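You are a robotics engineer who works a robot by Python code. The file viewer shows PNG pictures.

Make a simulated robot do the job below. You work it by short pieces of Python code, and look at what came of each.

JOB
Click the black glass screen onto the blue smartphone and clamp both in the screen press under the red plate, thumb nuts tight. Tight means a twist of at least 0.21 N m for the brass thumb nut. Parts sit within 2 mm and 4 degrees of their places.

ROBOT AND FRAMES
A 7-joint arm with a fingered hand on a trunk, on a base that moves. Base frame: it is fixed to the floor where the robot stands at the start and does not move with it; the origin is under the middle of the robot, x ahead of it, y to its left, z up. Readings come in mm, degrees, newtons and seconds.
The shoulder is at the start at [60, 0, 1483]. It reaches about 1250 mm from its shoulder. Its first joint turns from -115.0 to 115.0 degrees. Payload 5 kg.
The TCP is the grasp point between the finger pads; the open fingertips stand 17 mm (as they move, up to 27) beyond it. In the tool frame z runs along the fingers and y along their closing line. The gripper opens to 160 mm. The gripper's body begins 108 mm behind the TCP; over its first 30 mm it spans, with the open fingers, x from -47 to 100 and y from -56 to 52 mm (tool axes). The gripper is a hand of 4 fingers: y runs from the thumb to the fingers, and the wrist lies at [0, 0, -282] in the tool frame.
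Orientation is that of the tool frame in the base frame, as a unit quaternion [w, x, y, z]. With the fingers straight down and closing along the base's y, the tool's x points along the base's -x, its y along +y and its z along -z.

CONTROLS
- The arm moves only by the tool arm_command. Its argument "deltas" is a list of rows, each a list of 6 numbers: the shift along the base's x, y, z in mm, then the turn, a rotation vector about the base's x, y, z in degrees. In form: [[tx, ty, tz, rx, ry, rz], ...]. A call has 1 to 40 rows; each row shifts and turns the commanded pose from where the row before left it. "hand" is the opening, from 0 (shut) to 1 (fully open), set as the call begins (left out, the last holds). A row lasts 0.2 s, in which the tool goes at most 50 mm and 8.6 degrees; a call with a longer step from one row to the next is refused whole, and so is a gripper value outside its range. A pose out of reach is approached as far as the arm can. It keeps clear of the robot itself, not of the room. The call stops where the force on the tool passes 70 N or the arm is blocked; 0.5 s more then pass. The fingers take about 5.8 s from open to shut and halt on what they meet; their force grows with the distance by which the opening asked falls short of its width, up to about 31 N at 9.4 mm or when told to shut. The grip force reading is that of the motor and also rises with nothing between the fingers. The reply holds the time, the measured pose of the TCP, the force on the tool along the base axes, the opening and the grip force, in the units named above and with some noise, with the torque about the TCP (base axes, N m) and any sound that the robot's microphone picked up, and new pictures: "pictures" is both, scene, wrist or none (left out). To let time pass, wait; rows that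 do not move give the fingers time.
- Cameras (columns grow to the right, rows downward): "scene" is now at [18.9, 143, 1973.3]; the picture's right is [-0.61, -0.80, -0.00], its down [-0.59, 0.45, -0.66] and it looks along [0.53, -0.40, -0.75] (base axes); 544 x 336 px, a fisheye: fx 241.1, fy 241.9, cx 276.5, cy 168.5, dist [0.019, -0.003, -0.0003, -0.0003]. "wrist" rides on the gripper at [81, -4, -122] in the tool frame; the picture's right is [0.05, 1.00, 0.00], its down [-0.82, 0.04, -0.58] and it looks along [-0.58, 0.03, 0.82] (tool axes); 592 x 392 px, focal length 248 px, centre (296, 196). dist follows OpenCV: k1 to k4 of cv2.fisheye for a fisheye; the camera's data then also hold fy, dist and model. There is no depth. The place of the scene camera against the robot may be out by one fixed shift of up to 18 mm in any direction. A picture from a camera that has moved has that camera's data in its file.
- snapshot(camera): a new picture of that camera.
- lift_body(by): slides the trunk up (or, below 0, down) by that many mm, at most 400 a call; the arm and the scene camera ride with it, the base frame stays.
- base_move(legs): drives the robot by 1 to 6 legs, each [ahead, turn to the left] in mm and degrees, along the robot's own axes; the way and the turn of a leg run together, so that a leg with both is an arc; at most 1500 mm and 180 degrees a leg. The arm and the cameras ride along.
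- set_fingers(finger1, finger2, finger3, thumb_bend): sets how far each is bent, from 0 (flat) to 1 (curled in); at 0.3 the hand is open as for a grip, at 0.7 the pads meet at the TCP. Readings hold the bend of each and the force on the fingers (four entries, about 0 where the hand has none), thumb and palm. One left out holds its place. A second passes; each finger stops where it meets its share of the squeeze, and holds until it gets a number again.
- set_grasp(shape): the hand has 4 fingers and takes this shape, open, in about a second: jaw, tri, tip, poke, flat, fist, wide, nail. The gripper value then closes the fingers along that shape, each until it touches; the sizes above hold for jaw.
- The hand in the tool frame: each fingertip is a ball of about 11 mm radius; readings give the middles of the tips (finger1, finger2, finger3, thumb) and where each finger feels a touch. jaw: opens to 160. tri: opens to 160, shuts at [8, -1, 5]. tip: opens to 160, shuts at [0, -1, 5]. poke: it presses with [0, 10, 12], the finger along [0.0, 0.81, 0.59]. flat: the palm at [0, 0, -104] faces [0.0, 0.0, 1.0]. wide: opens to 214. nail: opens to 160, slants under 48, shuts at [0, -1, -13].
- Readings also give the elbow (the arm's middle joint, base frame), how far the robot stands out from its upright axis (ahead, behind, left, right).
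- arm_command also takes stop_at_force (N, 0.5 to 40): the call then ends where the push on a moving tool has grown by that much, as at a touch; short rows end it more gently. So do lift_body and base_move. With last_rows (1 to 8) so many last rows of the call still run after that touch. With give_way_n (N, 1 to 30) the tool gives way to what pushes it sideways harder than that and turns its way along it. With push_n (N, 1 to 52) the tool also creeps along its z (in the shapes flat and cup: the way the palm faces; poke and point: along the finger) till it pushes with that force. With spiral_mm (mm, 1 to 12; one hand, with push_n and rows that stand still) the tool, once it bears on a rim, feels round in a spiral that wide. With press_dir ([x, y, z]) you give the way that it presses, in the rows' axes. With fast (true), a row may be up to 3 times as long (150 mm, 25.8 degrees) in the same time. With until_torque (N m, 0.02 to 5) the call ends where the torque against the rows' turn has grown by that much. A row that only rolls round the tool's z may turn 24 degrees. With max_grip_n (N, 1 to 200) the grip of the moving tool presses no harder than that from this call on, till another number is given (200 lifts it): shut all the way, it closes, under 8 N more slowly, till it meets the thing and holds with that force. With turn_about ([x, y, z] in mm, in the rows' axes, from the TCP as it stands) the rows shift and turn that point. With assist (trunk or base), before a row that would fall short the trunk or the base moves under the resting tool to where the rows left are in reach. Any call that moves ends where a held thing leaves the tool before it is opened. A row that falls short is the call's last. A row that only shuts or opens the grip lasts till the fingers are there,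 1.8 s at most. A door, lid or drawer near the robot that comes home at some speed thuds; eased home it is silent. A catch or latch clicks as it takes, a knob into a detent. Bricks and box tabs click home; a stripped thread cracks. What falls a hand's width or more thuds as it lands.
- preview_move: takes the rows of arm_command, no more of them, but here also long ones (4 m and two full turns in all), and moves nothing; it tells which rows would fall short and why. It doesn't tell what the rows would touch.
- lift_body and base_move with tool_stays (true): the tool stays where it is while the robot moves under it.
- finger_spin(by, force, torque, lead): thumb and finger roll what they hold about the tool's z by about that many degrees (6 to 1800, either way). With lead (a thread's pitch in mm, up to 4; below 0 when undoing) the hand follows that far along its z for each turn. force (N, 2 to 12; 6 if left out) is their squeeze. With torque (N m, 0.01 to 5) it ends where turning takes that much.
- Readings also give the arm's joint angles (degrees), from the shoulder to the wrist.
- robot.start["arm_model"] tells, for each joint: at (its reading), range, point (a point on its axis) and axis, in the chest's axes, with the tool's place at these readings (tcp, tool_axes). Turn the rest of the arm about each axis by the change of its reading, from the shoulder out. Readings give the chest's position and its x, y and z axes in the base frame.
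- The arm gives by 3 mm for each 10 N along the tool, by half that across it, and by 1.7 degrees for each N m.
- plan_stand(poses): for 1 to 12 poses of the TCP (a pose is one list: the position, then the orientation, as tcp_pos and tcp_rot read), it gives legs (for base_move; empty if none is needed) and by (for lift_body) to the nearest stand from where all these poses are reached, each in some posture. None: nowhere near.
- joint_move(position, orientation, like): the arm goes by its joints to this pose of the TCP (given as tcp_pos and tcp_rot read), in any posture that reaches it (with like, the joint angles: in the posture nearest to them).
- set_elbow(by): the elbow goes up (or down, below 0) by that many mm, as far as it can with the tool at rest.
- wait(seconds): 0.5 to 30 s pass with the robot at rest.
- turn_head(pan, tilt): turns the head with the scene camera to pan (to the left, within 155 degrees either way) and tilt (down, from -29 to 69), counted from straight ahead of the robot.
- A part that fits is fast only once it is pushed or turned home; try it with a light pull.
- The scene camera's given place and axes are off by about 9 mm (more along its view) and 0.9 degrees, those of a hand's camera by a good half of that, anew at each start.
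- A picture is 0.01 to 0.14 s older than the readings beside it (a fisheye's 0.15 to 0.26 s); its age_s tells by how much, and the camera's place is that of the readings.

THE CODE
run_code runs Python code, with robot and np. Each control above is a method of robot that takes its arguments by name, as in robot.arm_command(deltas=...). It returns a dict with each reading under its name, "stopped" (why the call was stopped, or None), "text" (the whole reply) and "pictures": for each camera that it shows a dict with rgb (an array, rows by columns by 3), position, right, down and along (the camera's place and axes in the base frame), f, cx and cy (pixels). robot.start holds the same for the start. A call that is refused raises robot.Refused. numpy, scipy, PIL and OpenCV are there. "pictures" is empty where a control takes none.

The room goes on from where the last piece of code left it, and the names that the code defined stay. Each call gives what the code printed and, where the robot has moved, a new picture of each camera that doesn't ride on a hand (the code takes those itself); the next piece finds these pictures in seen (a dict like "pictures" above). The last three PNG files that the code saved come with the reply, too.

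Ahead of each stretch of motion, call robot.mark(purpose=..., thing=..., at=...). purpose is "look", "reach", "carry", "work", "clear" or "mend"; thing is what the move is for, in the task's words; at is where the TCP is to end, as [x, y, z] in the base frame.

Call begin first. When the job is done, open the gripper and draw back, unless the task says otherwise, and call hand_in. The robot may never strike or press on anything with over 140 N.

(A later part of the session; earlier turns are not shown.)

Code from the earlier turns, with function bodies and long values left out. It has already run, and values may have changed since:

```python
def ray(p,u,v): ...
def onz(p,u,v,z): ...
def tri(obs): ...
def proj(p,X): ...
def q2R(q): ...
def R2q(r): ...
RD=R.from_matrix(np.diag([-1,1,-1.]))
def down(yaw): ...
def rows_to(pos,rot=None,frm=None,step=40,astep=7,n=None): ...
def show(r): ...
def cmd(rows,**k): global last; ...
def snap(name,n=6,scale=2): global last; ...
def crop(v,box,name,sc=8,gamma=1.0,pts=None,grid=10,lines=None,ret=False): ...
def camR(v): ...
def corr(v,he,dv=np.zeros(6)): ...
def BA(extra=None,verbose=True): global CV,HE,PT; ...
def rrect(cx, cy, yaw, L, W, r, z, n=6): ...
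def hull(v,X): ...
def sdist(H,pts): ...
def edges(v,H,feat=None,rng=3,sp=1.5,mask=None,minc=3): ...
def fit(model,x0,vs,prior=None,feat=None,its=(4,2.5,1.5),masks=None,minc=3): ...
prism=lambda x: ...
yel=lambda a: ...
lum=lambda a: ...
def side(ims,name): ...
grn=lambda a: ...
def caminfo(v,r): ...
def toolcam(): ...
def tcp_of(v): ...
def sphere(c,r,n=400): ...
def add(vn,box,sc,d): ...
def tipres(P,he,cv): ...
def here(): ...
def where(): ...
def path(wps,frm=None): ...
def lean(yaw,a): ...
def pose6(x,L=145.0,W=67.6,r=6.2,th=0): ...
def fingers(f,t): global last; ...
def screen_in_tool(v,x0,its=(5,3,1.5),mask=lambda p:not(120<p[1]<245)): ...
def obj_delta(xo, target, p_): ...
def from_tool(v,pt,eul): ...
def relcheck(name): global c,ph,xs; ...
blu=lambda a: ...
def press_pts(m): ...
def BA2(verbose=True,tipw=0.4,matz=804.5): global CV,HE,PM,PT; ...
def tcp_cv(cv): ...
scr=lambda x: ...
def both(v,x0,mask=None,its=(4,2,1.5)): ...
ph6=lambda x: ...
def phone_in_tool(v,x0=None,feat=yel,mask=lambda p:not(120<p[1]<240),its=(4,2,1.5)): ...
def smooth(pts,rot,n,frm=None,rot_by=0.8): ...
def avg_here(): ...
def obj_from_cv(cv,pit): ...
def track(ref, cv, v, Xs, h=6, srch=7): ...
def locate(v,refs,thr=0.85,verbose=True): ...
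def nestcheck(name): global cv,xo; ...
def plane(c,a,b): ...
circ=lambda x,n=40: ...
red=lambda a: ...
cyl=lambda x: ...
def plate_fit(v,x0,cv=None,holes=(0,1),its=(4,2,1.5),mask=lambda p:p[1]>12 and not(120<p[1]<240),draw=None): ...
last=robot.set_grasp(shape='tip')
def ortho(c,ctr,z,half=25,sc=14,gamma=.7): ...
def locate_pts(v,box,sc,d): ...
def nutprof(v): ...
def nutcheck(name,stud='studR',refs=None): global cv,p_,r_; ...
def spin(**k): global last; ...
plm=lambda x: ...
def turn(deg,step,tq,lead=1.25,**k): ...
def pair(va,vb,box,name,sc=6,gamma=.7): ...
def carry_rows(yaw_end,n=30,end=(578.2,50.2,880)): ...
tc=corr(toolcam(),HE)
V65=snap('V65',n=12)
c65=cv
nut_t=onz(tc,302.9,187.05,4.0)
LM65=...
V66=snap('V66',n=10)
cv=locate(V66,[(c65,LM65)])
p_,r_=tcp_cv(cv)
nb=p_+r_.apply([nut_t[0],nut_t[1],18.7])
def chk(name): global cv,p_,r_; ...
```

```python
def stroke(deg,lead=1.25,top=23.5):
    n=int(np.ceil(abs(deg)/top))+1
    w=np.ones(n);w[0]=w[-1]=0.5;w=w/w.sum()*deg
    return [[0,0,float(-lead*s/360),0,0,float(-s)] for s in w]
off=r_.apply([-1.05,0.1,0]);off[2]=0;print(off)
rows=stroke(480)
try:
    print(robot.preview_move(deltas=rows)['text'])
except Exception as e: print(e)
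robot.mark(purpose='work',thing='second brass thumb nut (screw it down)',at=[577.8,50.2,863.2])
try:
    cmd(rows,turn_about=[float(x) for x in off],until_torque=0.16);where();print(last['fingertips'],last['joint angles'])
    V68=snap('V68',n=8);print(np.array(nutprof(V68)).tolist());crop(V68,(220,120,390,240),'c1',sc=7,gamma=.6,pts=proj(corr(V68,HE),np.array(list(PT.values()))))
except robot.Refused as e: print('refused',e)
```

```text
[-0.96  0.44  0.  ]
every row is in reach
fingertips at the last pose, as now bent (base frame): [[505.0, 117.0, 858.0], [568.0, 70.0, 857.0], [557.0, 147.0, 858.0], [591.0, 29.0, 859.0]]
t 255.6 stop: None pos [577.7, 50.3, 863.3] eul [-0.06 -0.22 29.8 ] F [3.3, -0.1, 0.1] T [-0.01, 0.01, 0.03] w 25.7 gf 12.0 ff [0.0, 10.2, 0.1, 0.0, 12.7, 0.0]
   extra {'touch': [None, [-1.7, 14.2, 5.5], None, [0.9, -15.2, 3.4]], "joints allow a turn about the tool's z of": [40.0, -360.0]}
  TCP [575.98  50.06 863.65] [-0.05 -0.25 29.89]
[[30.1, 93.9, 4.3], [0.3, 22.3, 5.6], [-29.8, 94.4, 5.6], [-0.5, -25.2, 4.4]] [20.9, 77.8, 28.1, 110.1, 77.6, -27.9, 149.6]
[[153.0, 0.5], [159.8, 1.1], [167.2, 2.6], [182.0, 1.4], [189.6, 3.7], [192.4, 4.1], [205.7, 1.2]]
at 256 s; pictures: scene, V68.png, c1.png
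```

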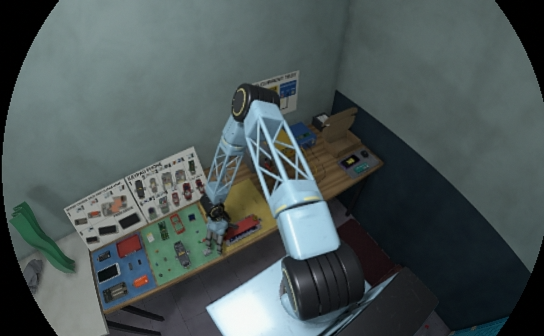

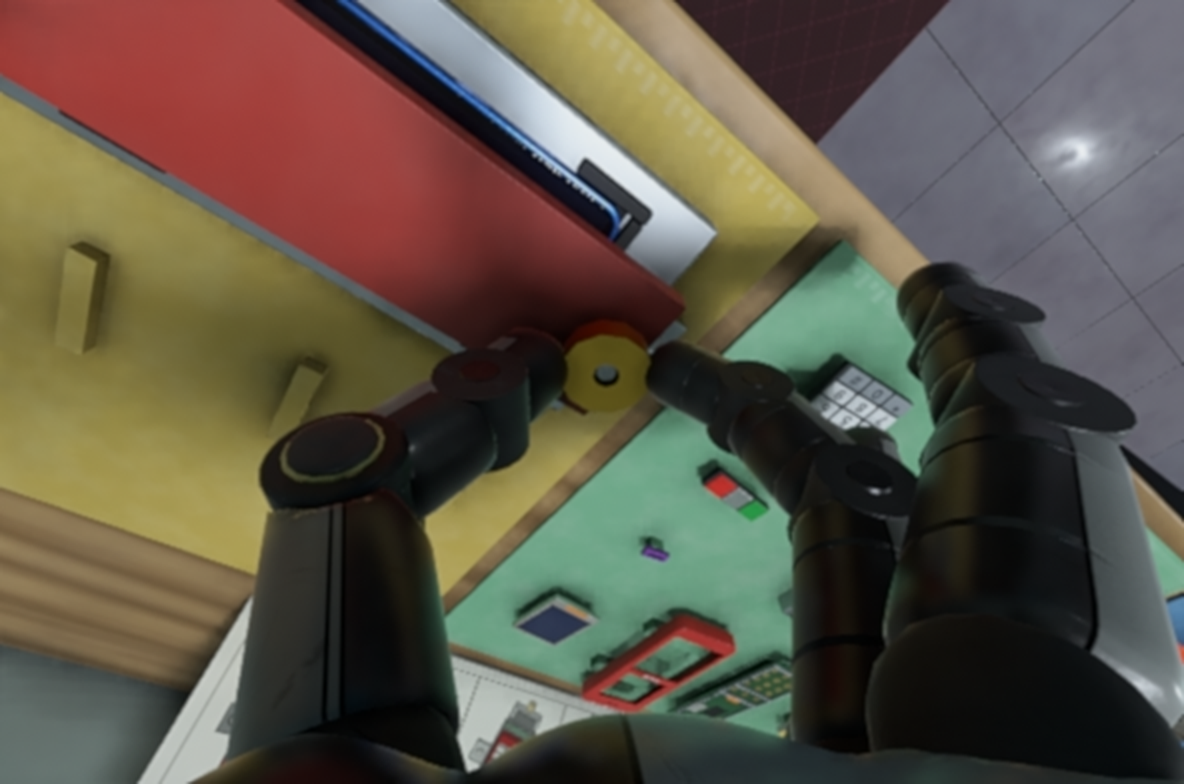

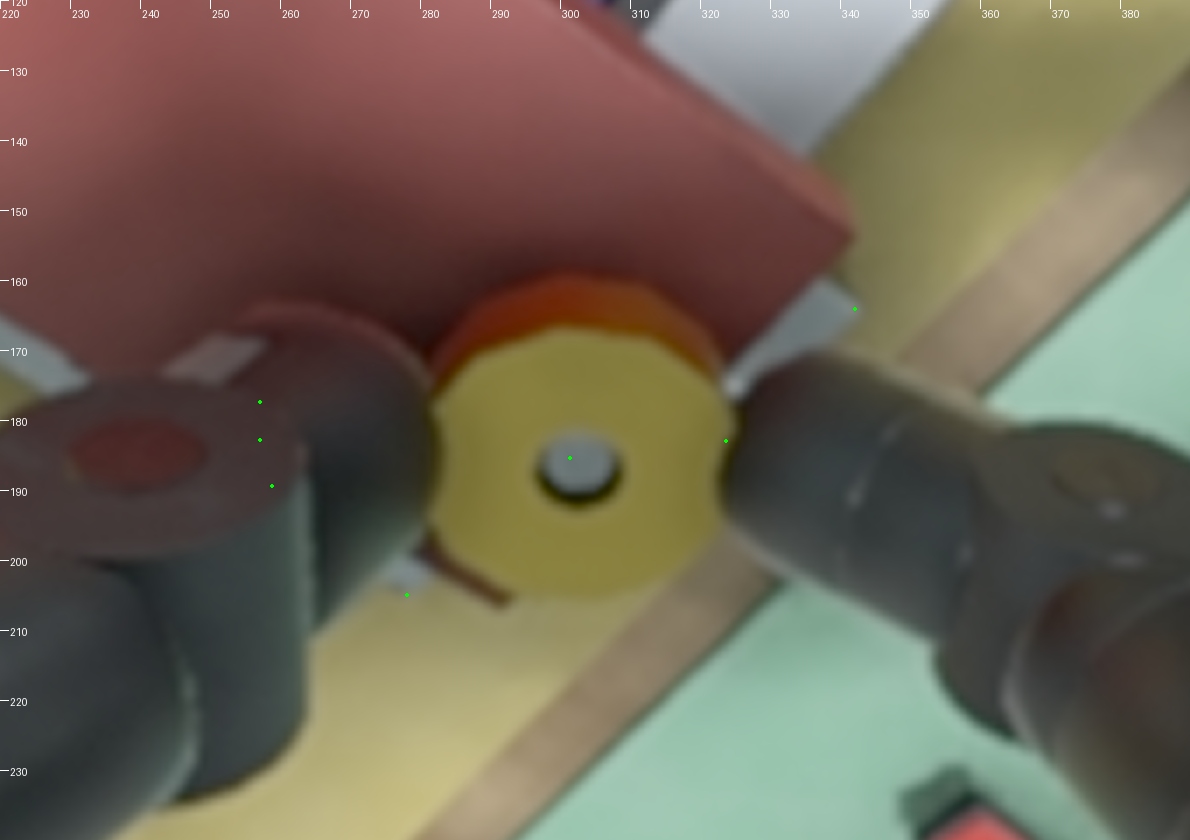

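```python
robot.mark(purpose='work',thing='second brass thumb nut (screw it down)',at=[577.8,50.2,861.6])
cmd([[0,0,0,0,0,0]],hand=0.235);print(last['fingertips'])
rows=stroke(-480,lead=0)
for r in rows: r[0]=0.86/len(rows);r[1]=0.61/len(rows)
try:
    cmd(rows,until_torque=0.3)
except robot.Refused as e:
    print('refused',e)
where();print(last['fingertips'],last['joint angles'])
V69=chk('V69')
```

```text
t 257.1 stop: None pos [577.0, 50.5, 863.2] eul [ 0.08 -0.14 30.27] F [-0.3, 0.1, -0.6] T [0.0, -0.03, -0.03] w 38.1 gf 0.0 ff [0.1, 0.0, 0.0, 0.0, 0.0, 0.1]
   extra {'mean force': [1.04, -0.07, -0.04], "joints allow a turn about the tool's z of": [40.0, -360.0]}
[[30.6, 123.0, -13.0], [0.3, 28.7, 6.2], [-30.8, 124.1, -13.5], [0.1, -31.4, 4.3]]
t 262.1 stop: None pos [577.3, 51.0, 863.2] eul [  0.2   -0.3  150.68] F [0.1, 0.9, 0.2] T [0.0, 0.01, -0.01] w 38.1 gf 0.1 ff [0.0, 0.0, 0.0, 0.1, 0.0, 0.1]
   extra {"joints allow a turn about the tool's z of": [360.0, -50.0]}
  TCP [577.02  51.11 863.24] [  0.26  -0.15 150.6 ]
[[30.7, 121.8, -12.9], [0.3, 28.7, 6.2], [-30.0, 125.0, -15.0], [0.1, -31.4, 4.3]] [-19.6, 72.9, -14.8, 109.9, -82.1, -14.3, -143.6]
locate [ 0.18  0.23  0.7  -0.23  0.05  0.1 ] res [0.6  0.12 0.14 0.18 0.09 0.25 0.11]
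[577.03  50.68 863.86] stud in tool [ 0.93 -0.04  6.83]
[[156.5, 0.7], [164.1, 1.5], [178.9, 1.0], [186.7, 2.6], [189.6, 2.7], [203.3, 4.1]]
at 262 s; pictures: scene, V69.png, c1.png
```

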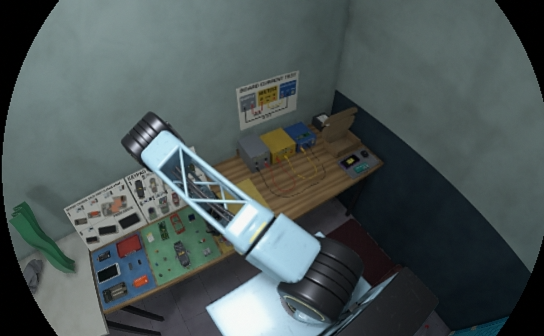

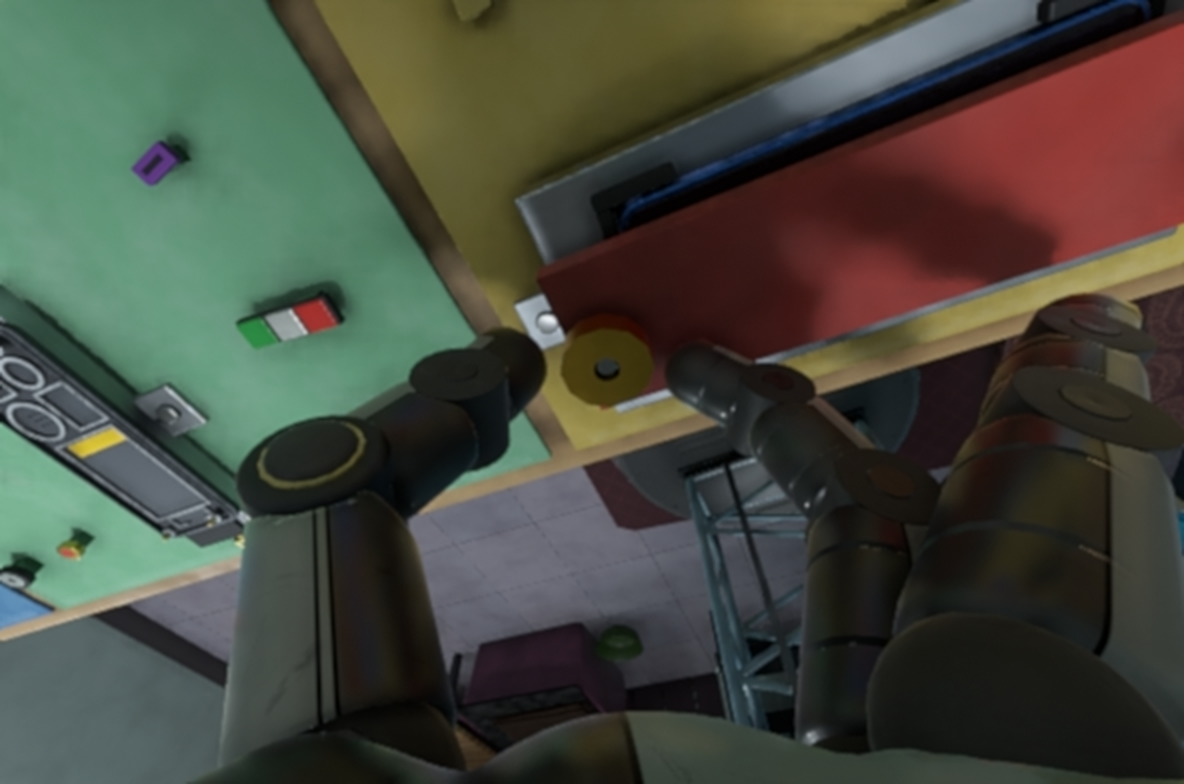

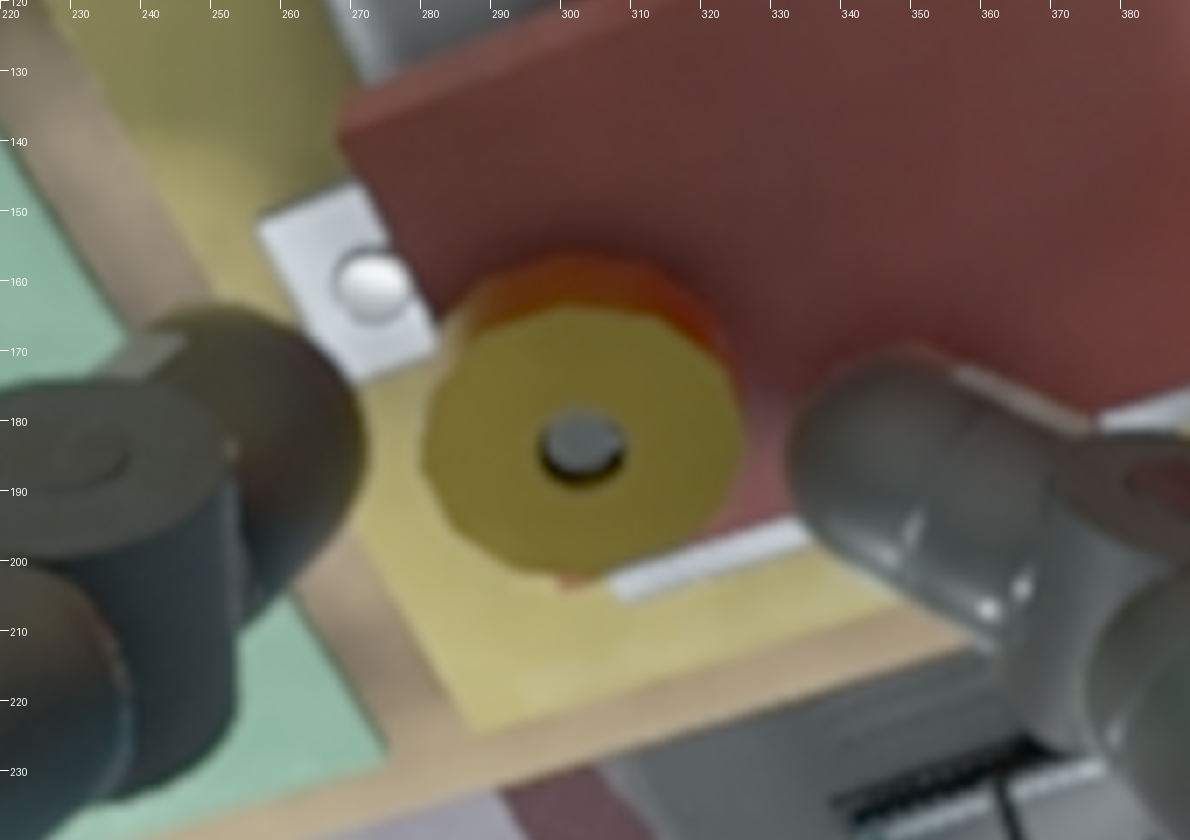

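```python
cmd([[0.15,-0.08,-0.1,0,0,0]]*2+[[0]*6]*3,hand=0,max_grip_n=14);print(last['fingertips'])
if last['grip_force']<9: cmd([[0]*6]*2)
V70=chk('V70')
st=r_.inv().apply(PT['studL']-p_);off=r_.apply([st[0],0.1,0]);off[2]=0;print(off)
if last['grip_force']>9 and 19<last['gripper_width']<28:
    cmd(stroke(480),turn_about=[float(x) for x in off],until_torque=0.16);where();print(last['fingertips'],last['joint angles'])
    V71=snap('V71',n=8);print(np.array(nutprof(V71)).tolist());crop(V71,(220,120,390,240),'c1',sc=7,gamma=.6,pts=proj(corr(V71,HE),np.array(list(PT.values()))))
```

```text
t 264.1 stop: None pos [575.4, 50.4, 862.2] eul [  0.14  -0.08 150.34] F [-0.3, 3.2, 0.3] T [0.01, -0.03, 0.0] w 25.2 gf 14.1 ff [0.0, 10.9, 0.0, 0.1, 13.3, 0.1]
   extra {'mean force': [0.05, 3.0, -0.02], 'touch': [None, [-0.4, 14.3, 6.5], None, [-0.4, -15.6, 4.5]], "joints allow a turn about the tool's z of": [360.0, -40.0]}
[[29.5, 108.5, -0.9], [0.6, 21.2, 6.1], [-30.5, 100.3, 3.0], [-0.3, -25.0, 4.2]]
locate [ 0.31  0.56 -0.69 -0.1  -0.01  0.13] res [0.68 0.4  0.17 4.79 0.19 0.22 0.39]
[576.98  50.47 862.52] stud in tool [ 0.88 -0.23  5.49]
[[157.2, 0.9], [164.6, 1.4], [179.3, 1.1], [187.2, 2.4], [190.2, 2.9], [203.8, 4.2]]
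[ 0.71 -0.52  0.  ]
t 269.1 stop: None pos [579.2, 50.9, 860.7] eul [ 0.39  0.13 29.77] F [1.6, 3.5, 0.6] T [0.01, 0.0, 0.04] w 25.3 gf 14.0 ff [0.1, 13.9, 0.1, 0.0, 12.4, 0.0]
   extra {'touch': [None, [0.3, 15.8, 6.1], None, [-0.5, -14.3, 4.4]], "joints allow a turn about the tool's z of": [40.0, -360.0]}
  TCP [579.1   50.04 862.11] [ 0.28  0.15 29.64]
[[30.4, 108.5, -2.3], [0.6, 21.2, 6.1], [-30.0, 99.3, 2.9], [0.4, -24.1, 3.8]] [20.3, 77.7, 27.4, 109.4, 79.7, -27.1, 148.1]
[[152.7, 0.6], [158.3, 1.0], [165.3, 2.4], [181.8, 3.3], [189.5, 5.0], [191.8, 2.8], [204.9, 0.6]]
at 269 s; pictures: scene, V70.png, V71.png, c1.png
```

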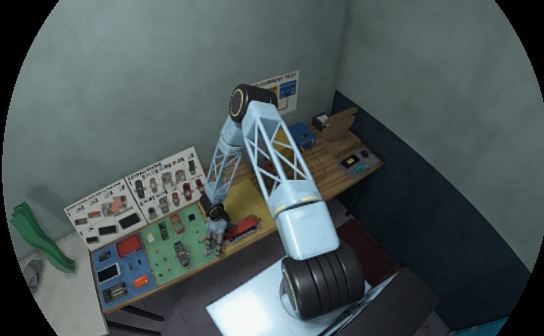

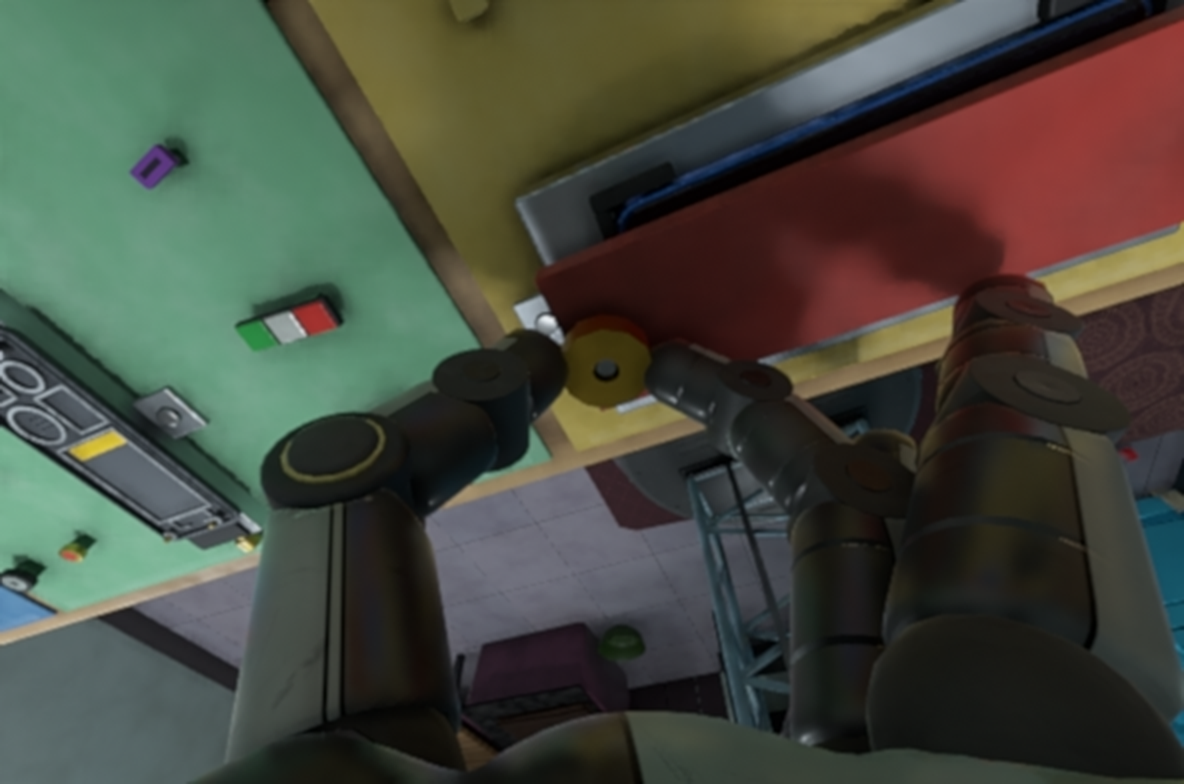

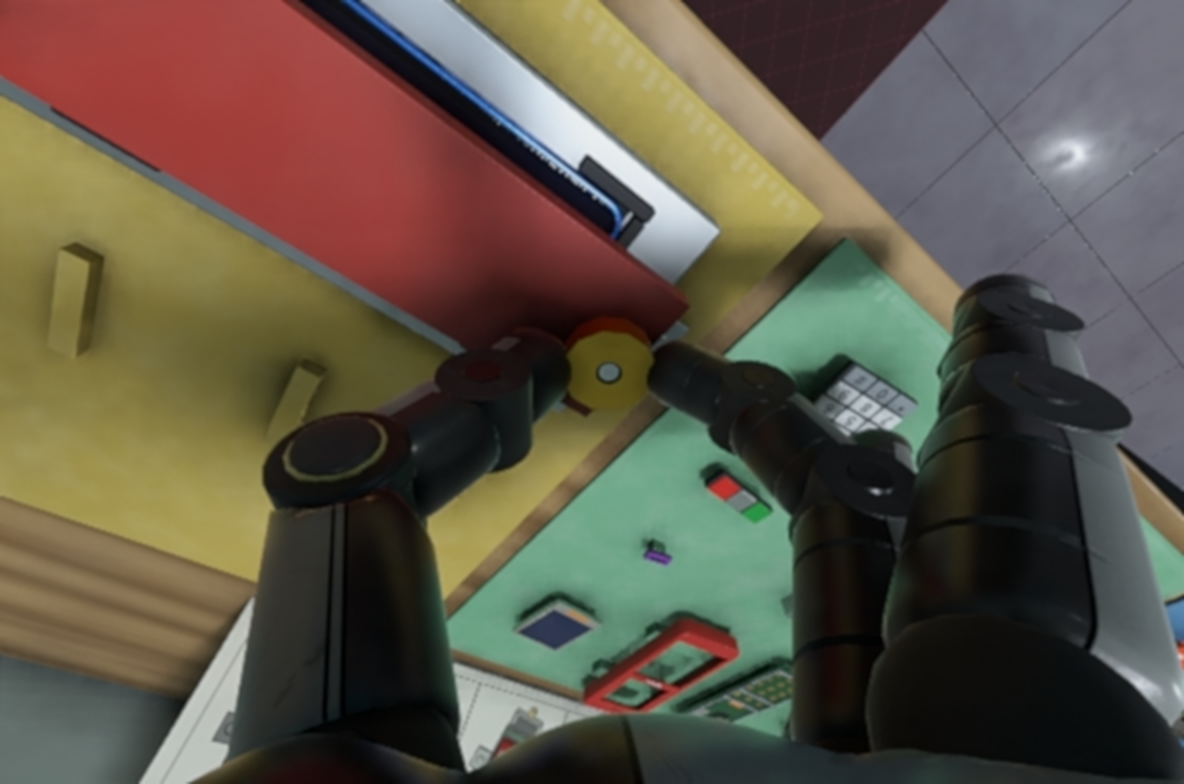

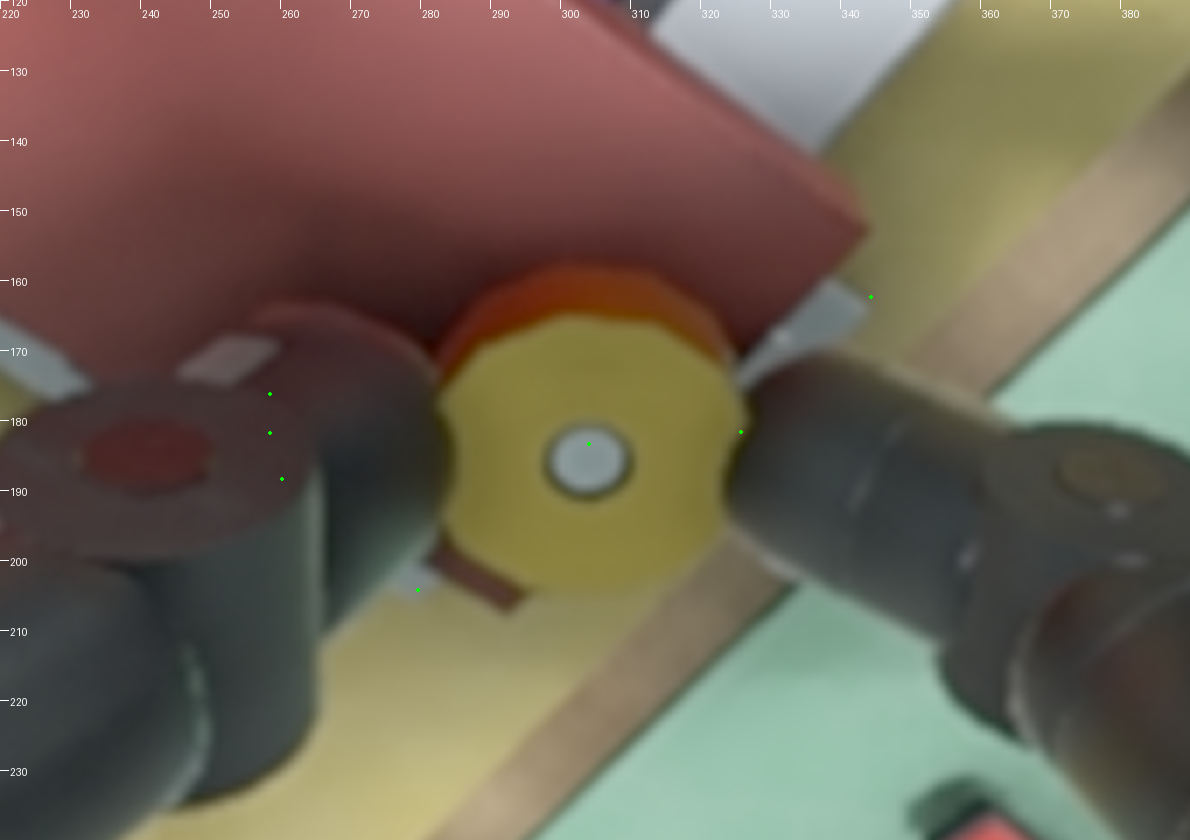

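```python
robot.mark(purpose='work',thing='second brass thumb nut (screw it down and tighten)',at=[577.8,50.2,860.1])
rows=stroke(-510,lead=0)
for r in rows: r[0]=-1.1/len(rows);r[1]=0.25/len(rows);r[2]=0.5/len(rows)
pv=robot.preview_move(deltas=rows)['text'];print(pv)
if 'every row' in pv:
    cmd([[0,0,0,0,0,0]],hand=0.235)
    cmd(rows,until_torque=0.3)
    where();print(last['fingertips'],last['joint angles'])
    V72=snap('V72',n=8);print(np.array(nutprof(V72)).tolist());crop(V72,(220,120,390,240),'c1',sc=7,gamma=.6,pts=proj(corr(V72,HE),np.array(list(PT.values()))))
```

```text
every row is in reach
fingertips at the last pose, as now bent (base frame): [[609.0, -58.0, 863.0], [579.0, 28.0, 855.0], [549.0, -49.0, 858.0], [578.0, 74.0, 857.0]]
t 271.1 stop: None pos [578.9, 50.7, 860.8] eul [ 0.39  0.13 29.77] F [-0.9, 0.2, -0.4] T [-0.01, 0.01, 0.0] w 38.2 gf 0.1 ff [0.0, 0.0, 0.0, 0.0, 0.1, 0.1]
   extra {'mean force': [0.98, 0.52, 0.09], "joints allow a turn about the tool's z of": [40.0, -360.0]}
t 276.5 stop: None pos [577.5, 49.9, 859.7] eul [  -0.     -0.23 -179.77] F [-0.2, -1.0, 0.1] T [0.04, 0.03, -0.02] w 38.3 gf 0.0 ff [0.0, 0.0, 0.0, 0.1, 0.1, 0.1]
   extra {"joints allow a turn about the tool's z of": [360.0, 0.0]}
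  TCP [578.11  50.36 860.88] [   0.08   -0.19 -179.84]
[[30.2, 124.4, -15.0], [0.2, 28.7, 6.5], [-30.8, 122.0, -11.8], [0.5, -32.3, 4.7]] [-23.0, 74.4, -18.5, 109.5, -81.0, -18.1, -171.9]
[[159.4, 1.2], [167.1, 0.9], [183.1, 1.6], [190.3, 2.4], [192.6, 1.5], [205.8, 6.0], [208.7, 2.5]]
at 277 s; pictures: scene, V72.png, c1.png
```

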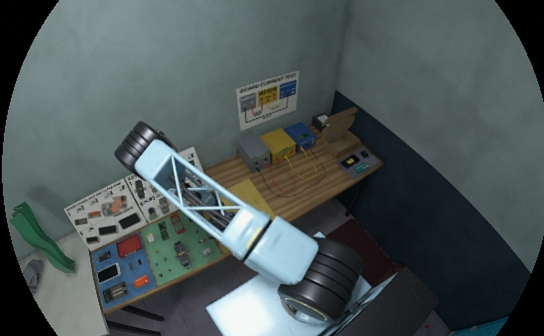

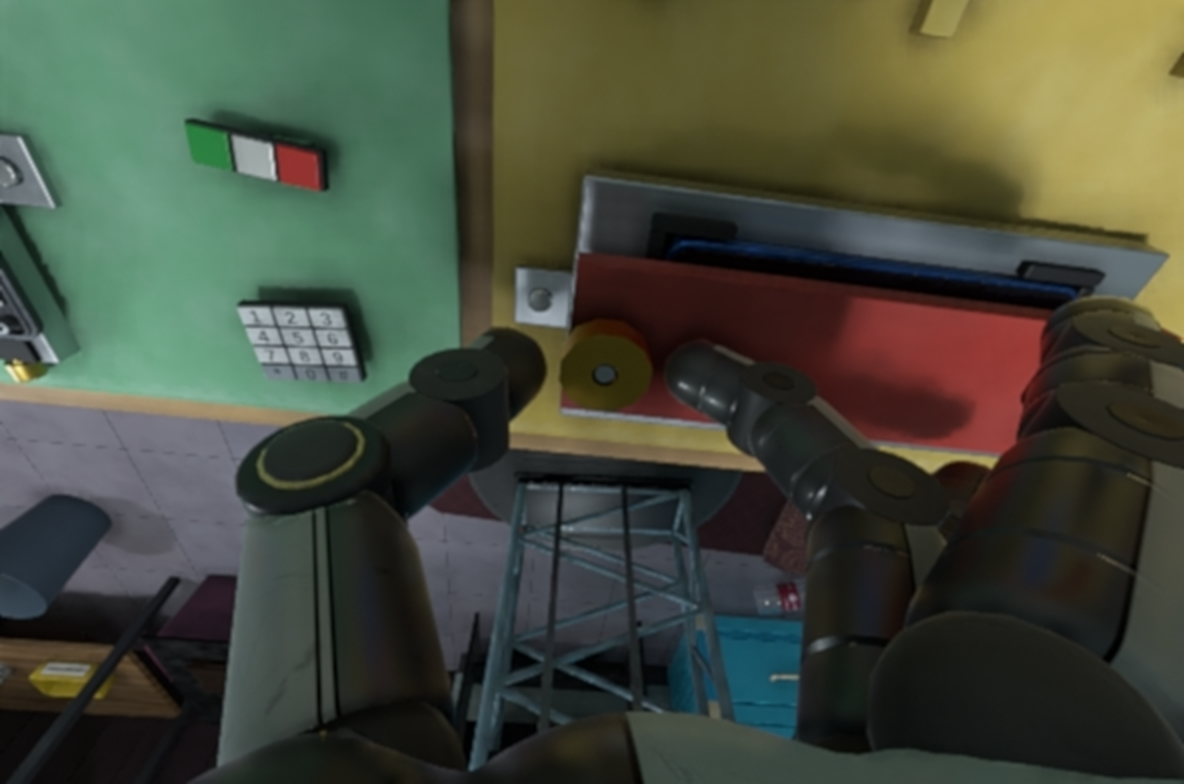

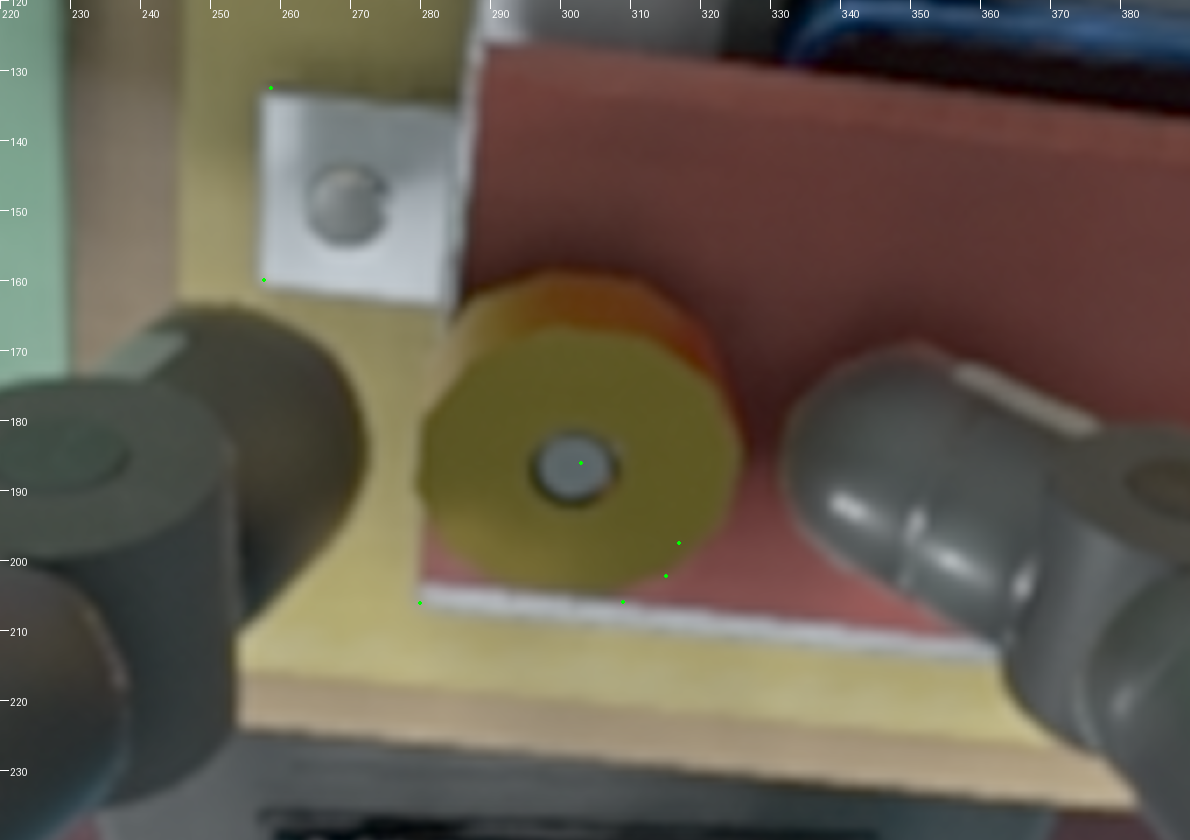

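```python
crop(V72,(280,75,380,135),'c1',sc=9,gamma=.6)
crop(V72,(500,110,592,160),'c2',sc=9,gamma=.6)
cv=locate_pts(V72,(0,0),1,{'tabFL':(257.2,133.3),'tabNL':(256.8,160.6),'prNL':(279.5,206.3),'prFL':(292.8,88.4),'prFR':(584.0,127.0)})
p_,r_=tcp_cv(cv);print(p_,'stud in tool',r_.inv().apply(PT['studL']-p_))
```

```text
locate [ 0.96 -0.23  0.82 -0.1  -0.02  0.09] [0.75 0.13 0.33 0.64 0.12]
[579.12  49.76 861.69] stud in tool [-1.28 -0.48  4.66]
at 277 s; pictures: c1.png, c2.png
```

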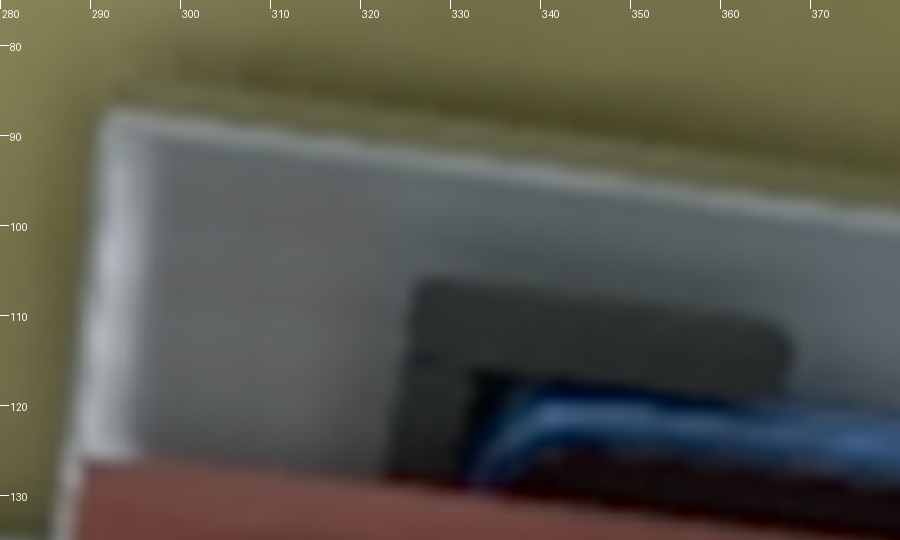

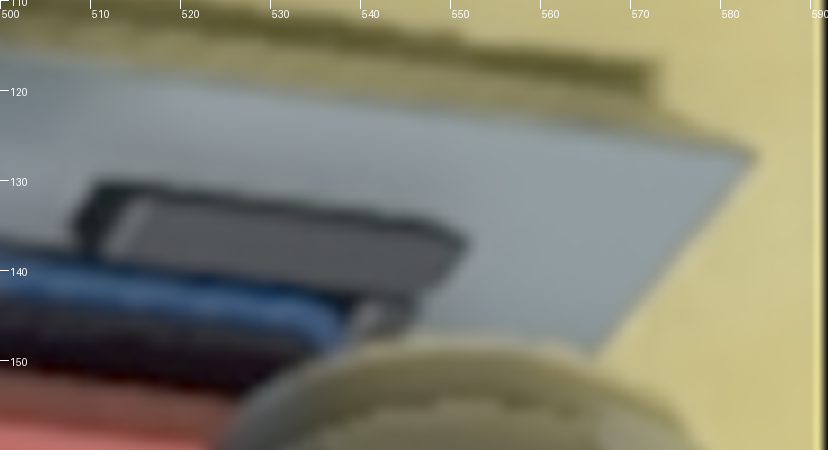

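```python
cmd([[-0.15,0.05,0.05,0,0,0]]*2+[[0]*6]*3,hand=0,max_grip_n=22);print(last['fingertips'])
if last['grip_force']<15: cmd([[0]*6]*2)
if last['grip_force']>15 and 19<last['gripper_width']<28:
    rows=stroke(400)
    for r in rows: r[0]=0.7/len(rows)
    cmd(rows,turn_about=[-0.5,0,0],until_torque=0.17);where();print(last['fingertips'],last['joint angles'])
V73=snap('V73',n=8);print(np.array(nutprof(V73)).tolist());crop(V73,(220,120,390,240),'c1',sc=7,gamma=.6,pts=proj(corr(V73,HE),np.array(list(PT.values()))))
```

```text
t 278.5 stop: None pos [578.2, 50.1, 859.9] eul [  0.11  -0.11 179.89] F [-0.4, -0.5, 0.2] T [-0.02, 0.03, -0.04] w 25.8 gf 21.9 ff [0.1, 19.1, 0.0, 0.0, 19.0, 0.0]
   extra {'mean force': [-0.63, 0.18, -0.09], 'touch': [None, [1.1, 14.2, 4.3], None, [-1.4, -14.3, 4.2]], "joints allow a turn about the tool's z of": [360.0, 0.0]}
[[30.7, 99.8, 2.6], [0.1, 22.1, 4.9], [-30.5, 100.1, 3.1], [-0.4, -23.9, 3.2]]
t 283.0 stop: None pos [577.4, 49.7, 860.2] eul [  0.19  -0.18 140.12] F [0.2, 0.0, -0.1] T [-0.05, -0.01, 0.02] w 25.2 gf 21.6 ff [0.1, 19.3, 0.0, 0.0, 20.1, 0.1]
   extra {'touch': [None, [1.3, 13.8, 4.9], None, [-0.7, -13.8, 3.9]], "joints allow a turn about the tool's z of": [150.0, -360.0]}
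  TCP [578.99  50.5  860.34] [  0.21  -0.23 140.06]
[[30.3, 98.5, 2.4], [0.1, 22.1, 4.9], [-30.9, 99.4, 2.9], [-0.4, -23.9, 3.2]] [3.8, 72.5, 10.0, 109.4, 81.9, -9.7, 47.4]
[[156.2, 0.4], [160.2, 1.2], [167.9, 2.0], [182.5, 1.3], [184.7, 3.0], [192.3, 3.0], [200.9, 0.5], [206.1, 4.9]]
at 283 s; pictures: scene, V73.png, c1.png
```

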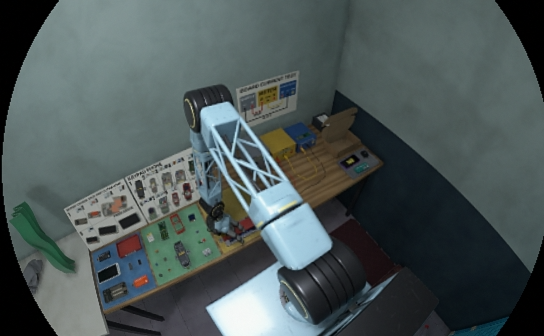

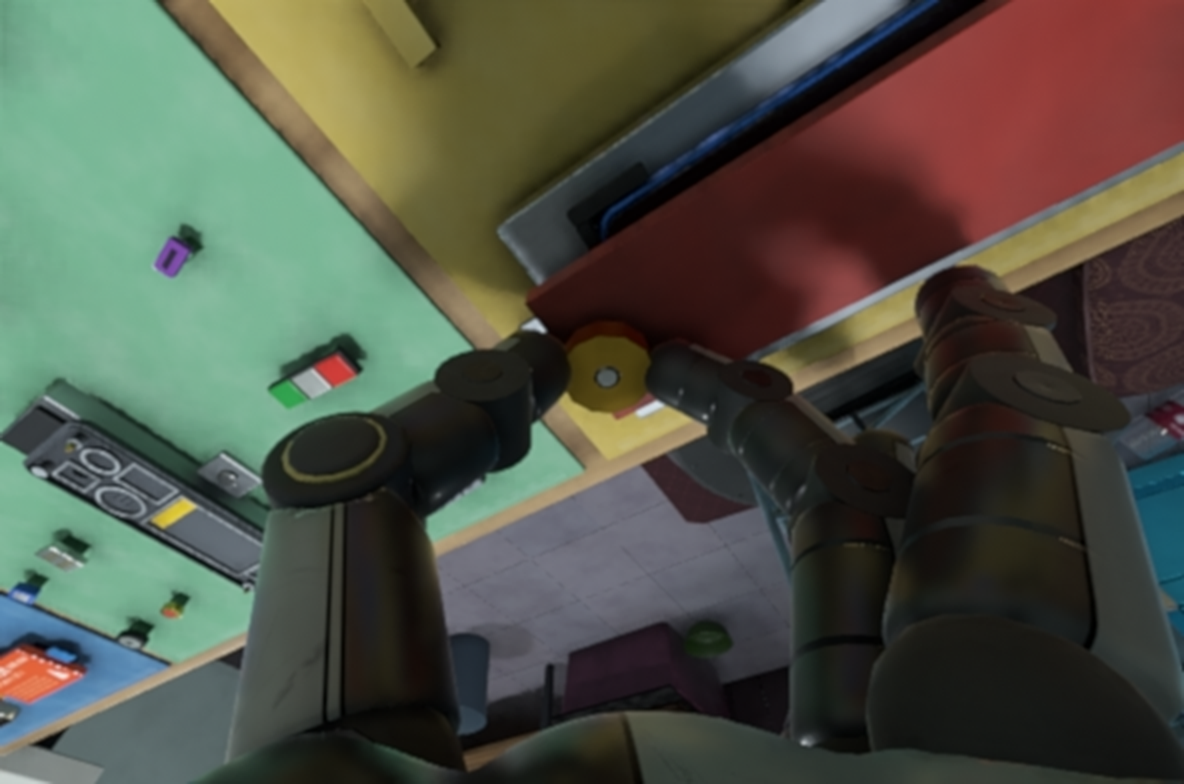

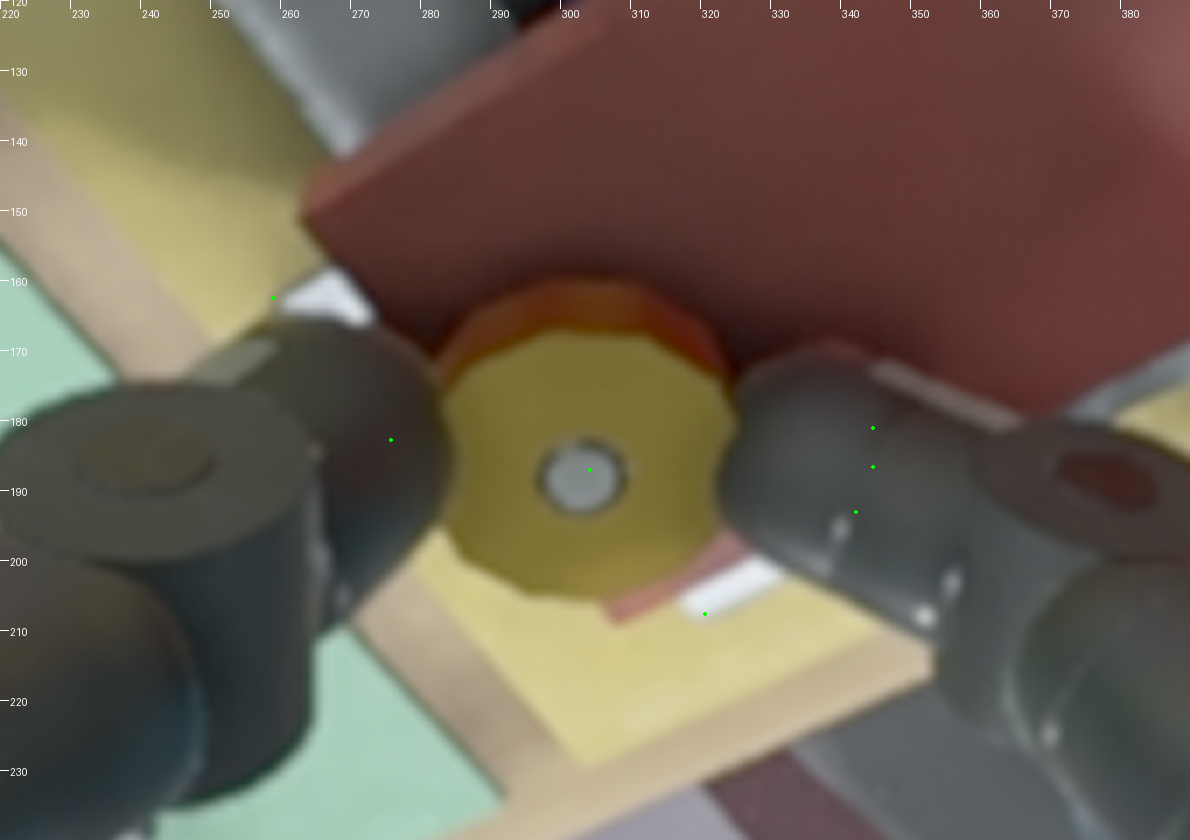

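```python
off=down(140).apply([-1.5,0.1,0]);off[2]=0
cmd([[0,0,-0.008,0,0,-5]]*27,turn_about=[float(x) for x in off],until_torque=0.15);where();print(last['fingertips'],last['joint angles'])
V74=snap('V74',n=8);print(np.array(nutprof(V74)).tolist());crop(V74,(220,120,390,240),'c1',sc=7,gamma=.6,pts=proj(corr(V74,HE),np.array(list(PT.values()))))
```

```text
t 284.4 stop: stopped in row 5: the torque grew by the amount asked; the commanded pose is now the measured one pos [577.7, 52.1, 858.6] eul [  0.32  -0.35 123.54] F [-0.8, 2.9, -0.1] T [0.01, 0.01, 0.0] w 25.1 gf 21.6 ff [0.0, 18.7, 0.1, 0.0, 19.7, 0.0]
   extra {'touch': [None, [0.0, 13.8, 5.1], None, [-0.1, -14.7, 3.6]], "joints allow a turn about the tool's z of": [120.0, -360.0], 'stopped in row 5': 'the torque grew by the amount asked; the commanded pose is now the measured one'}
  TCP [576.22  51.07 859.75] [  0.22  -0.44 123.66]
[[30.3, 98.5, 2.4], [0.7, 21.3, 4.7], [-30.9, 99.4, 2.9], [0.2, -23.9, 4.4]] [7.0, 73.1, 13.2, 109.4, 83.0, -12.5, 60.7]
[[152.4, 0.4], [157.4, 0.7], [165.0, 2.4], [179.7, 1.3], [182.2, 3.4], [189.6, 3.5], [191.5, 1.4], [196.8, 0.4], [203.4, 5.8], [208.5, 1.1]]
at 284 s; pictures: scene, V74.png, c1.png
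```

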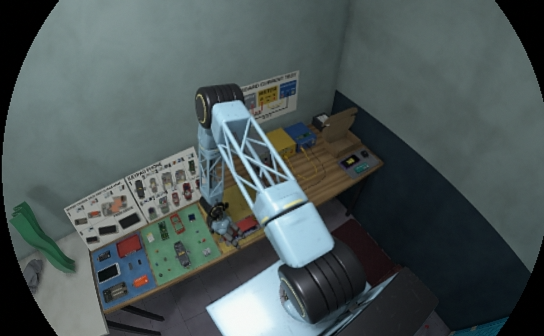

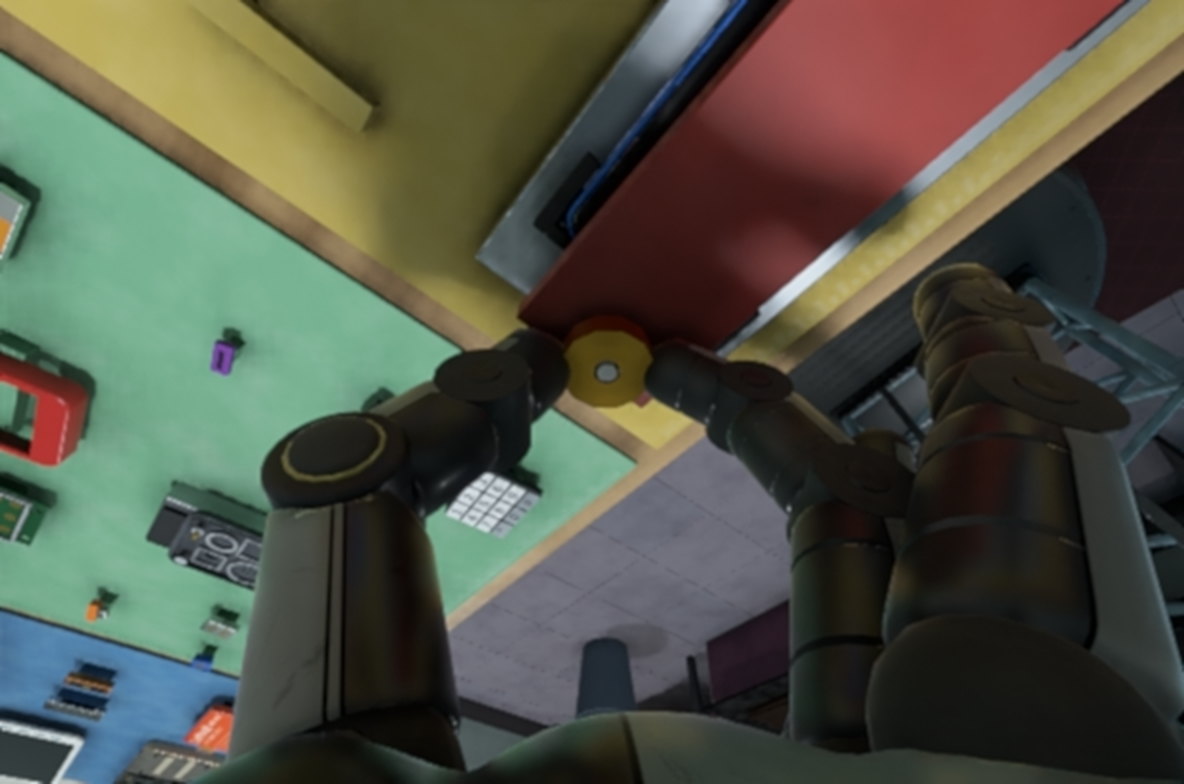

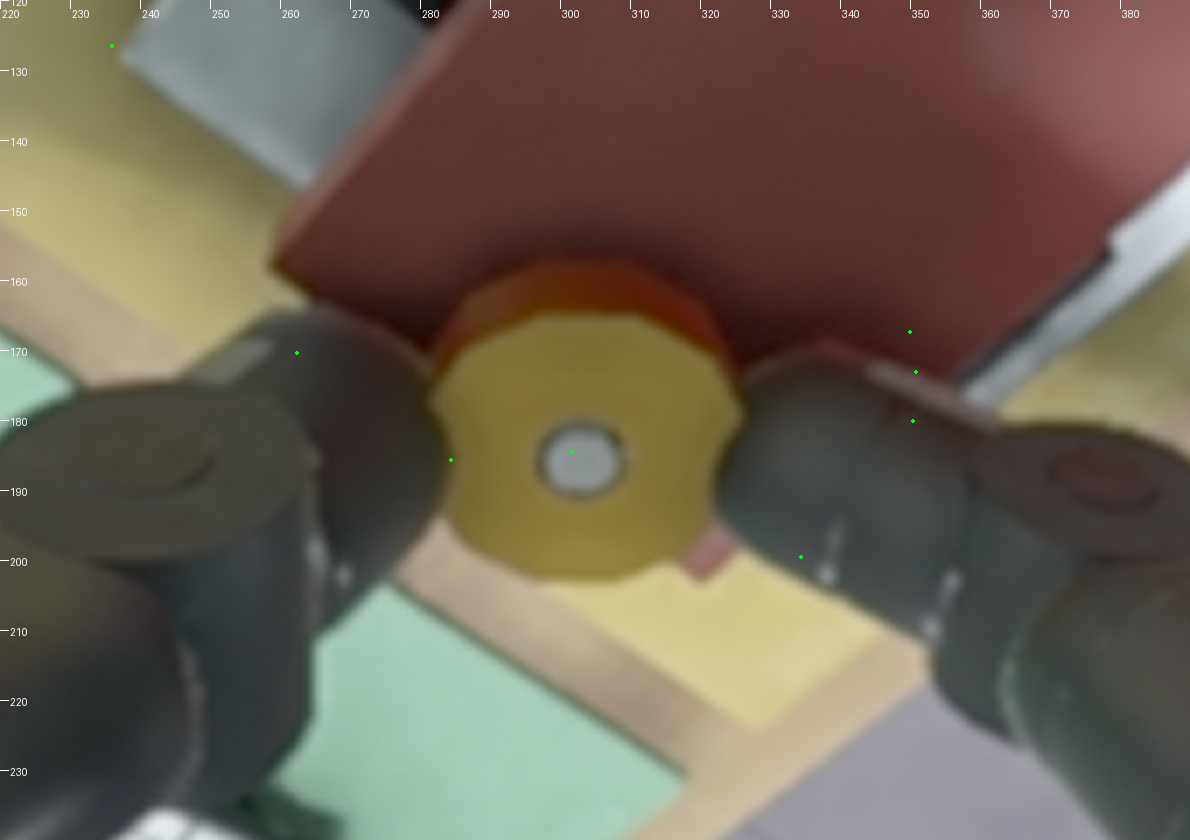

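```python
def yaw_now():
    return (q2R(last['tcp_rot'])*RD.inv()).as_euler('xyz',degrees=True)[2]
log=[]
for i in range(4):
    T=last['ft_torque'][2]
    cmd([[0,0,0,0,0,-1.25]]*4,until_torque=float(max(0.36-max(T,0),0.12)))
    log.append((yaw_now(),last['ft_torque'][2]));print(last['fingertips'],last.get('sound'))
    if last['stopped'] or last['ft_torque'][2]>0.27: break
print(log)
V75=snap('V75',n=8);crop(V75,(220,120,390,240),'c1',sc=7,gamma=.6)
```

```text
t 286.1 stop: stopped in row 4: the torque grew by the amount asked; the commanded pose is now the measured one pos [577.1, 52.2, 858.6] eul [  0.09  -0.61 119.9 ] F [0.4, -0.3, -0.6] T [0.12, 0.02, 0.23] w 25.2 gf 21.6 ff [0.1, 19.8, 0.0, 0.0, 23.9, 0.0]
   extra {'touch': [None, [-0.1, 14.3, 5.5], None, [2.0, -17.6, 8.2]], "joints allow a turn about the tool's z of": [130.0, -360.0], 'stopped in row 4': 'the torque grew by the amount asked; the commanded pose is now the measured one'}
[[30.3, 98.5, 2.4], [0.7, 21.3, 4.7], [-30.9, 99.4, 2.9], [0.2, -23.9, 4.4]] None
[(np.float64(119.89888198902972), 0.23)]
at 286 s; pictures: scene, V75.png, c1.png
```

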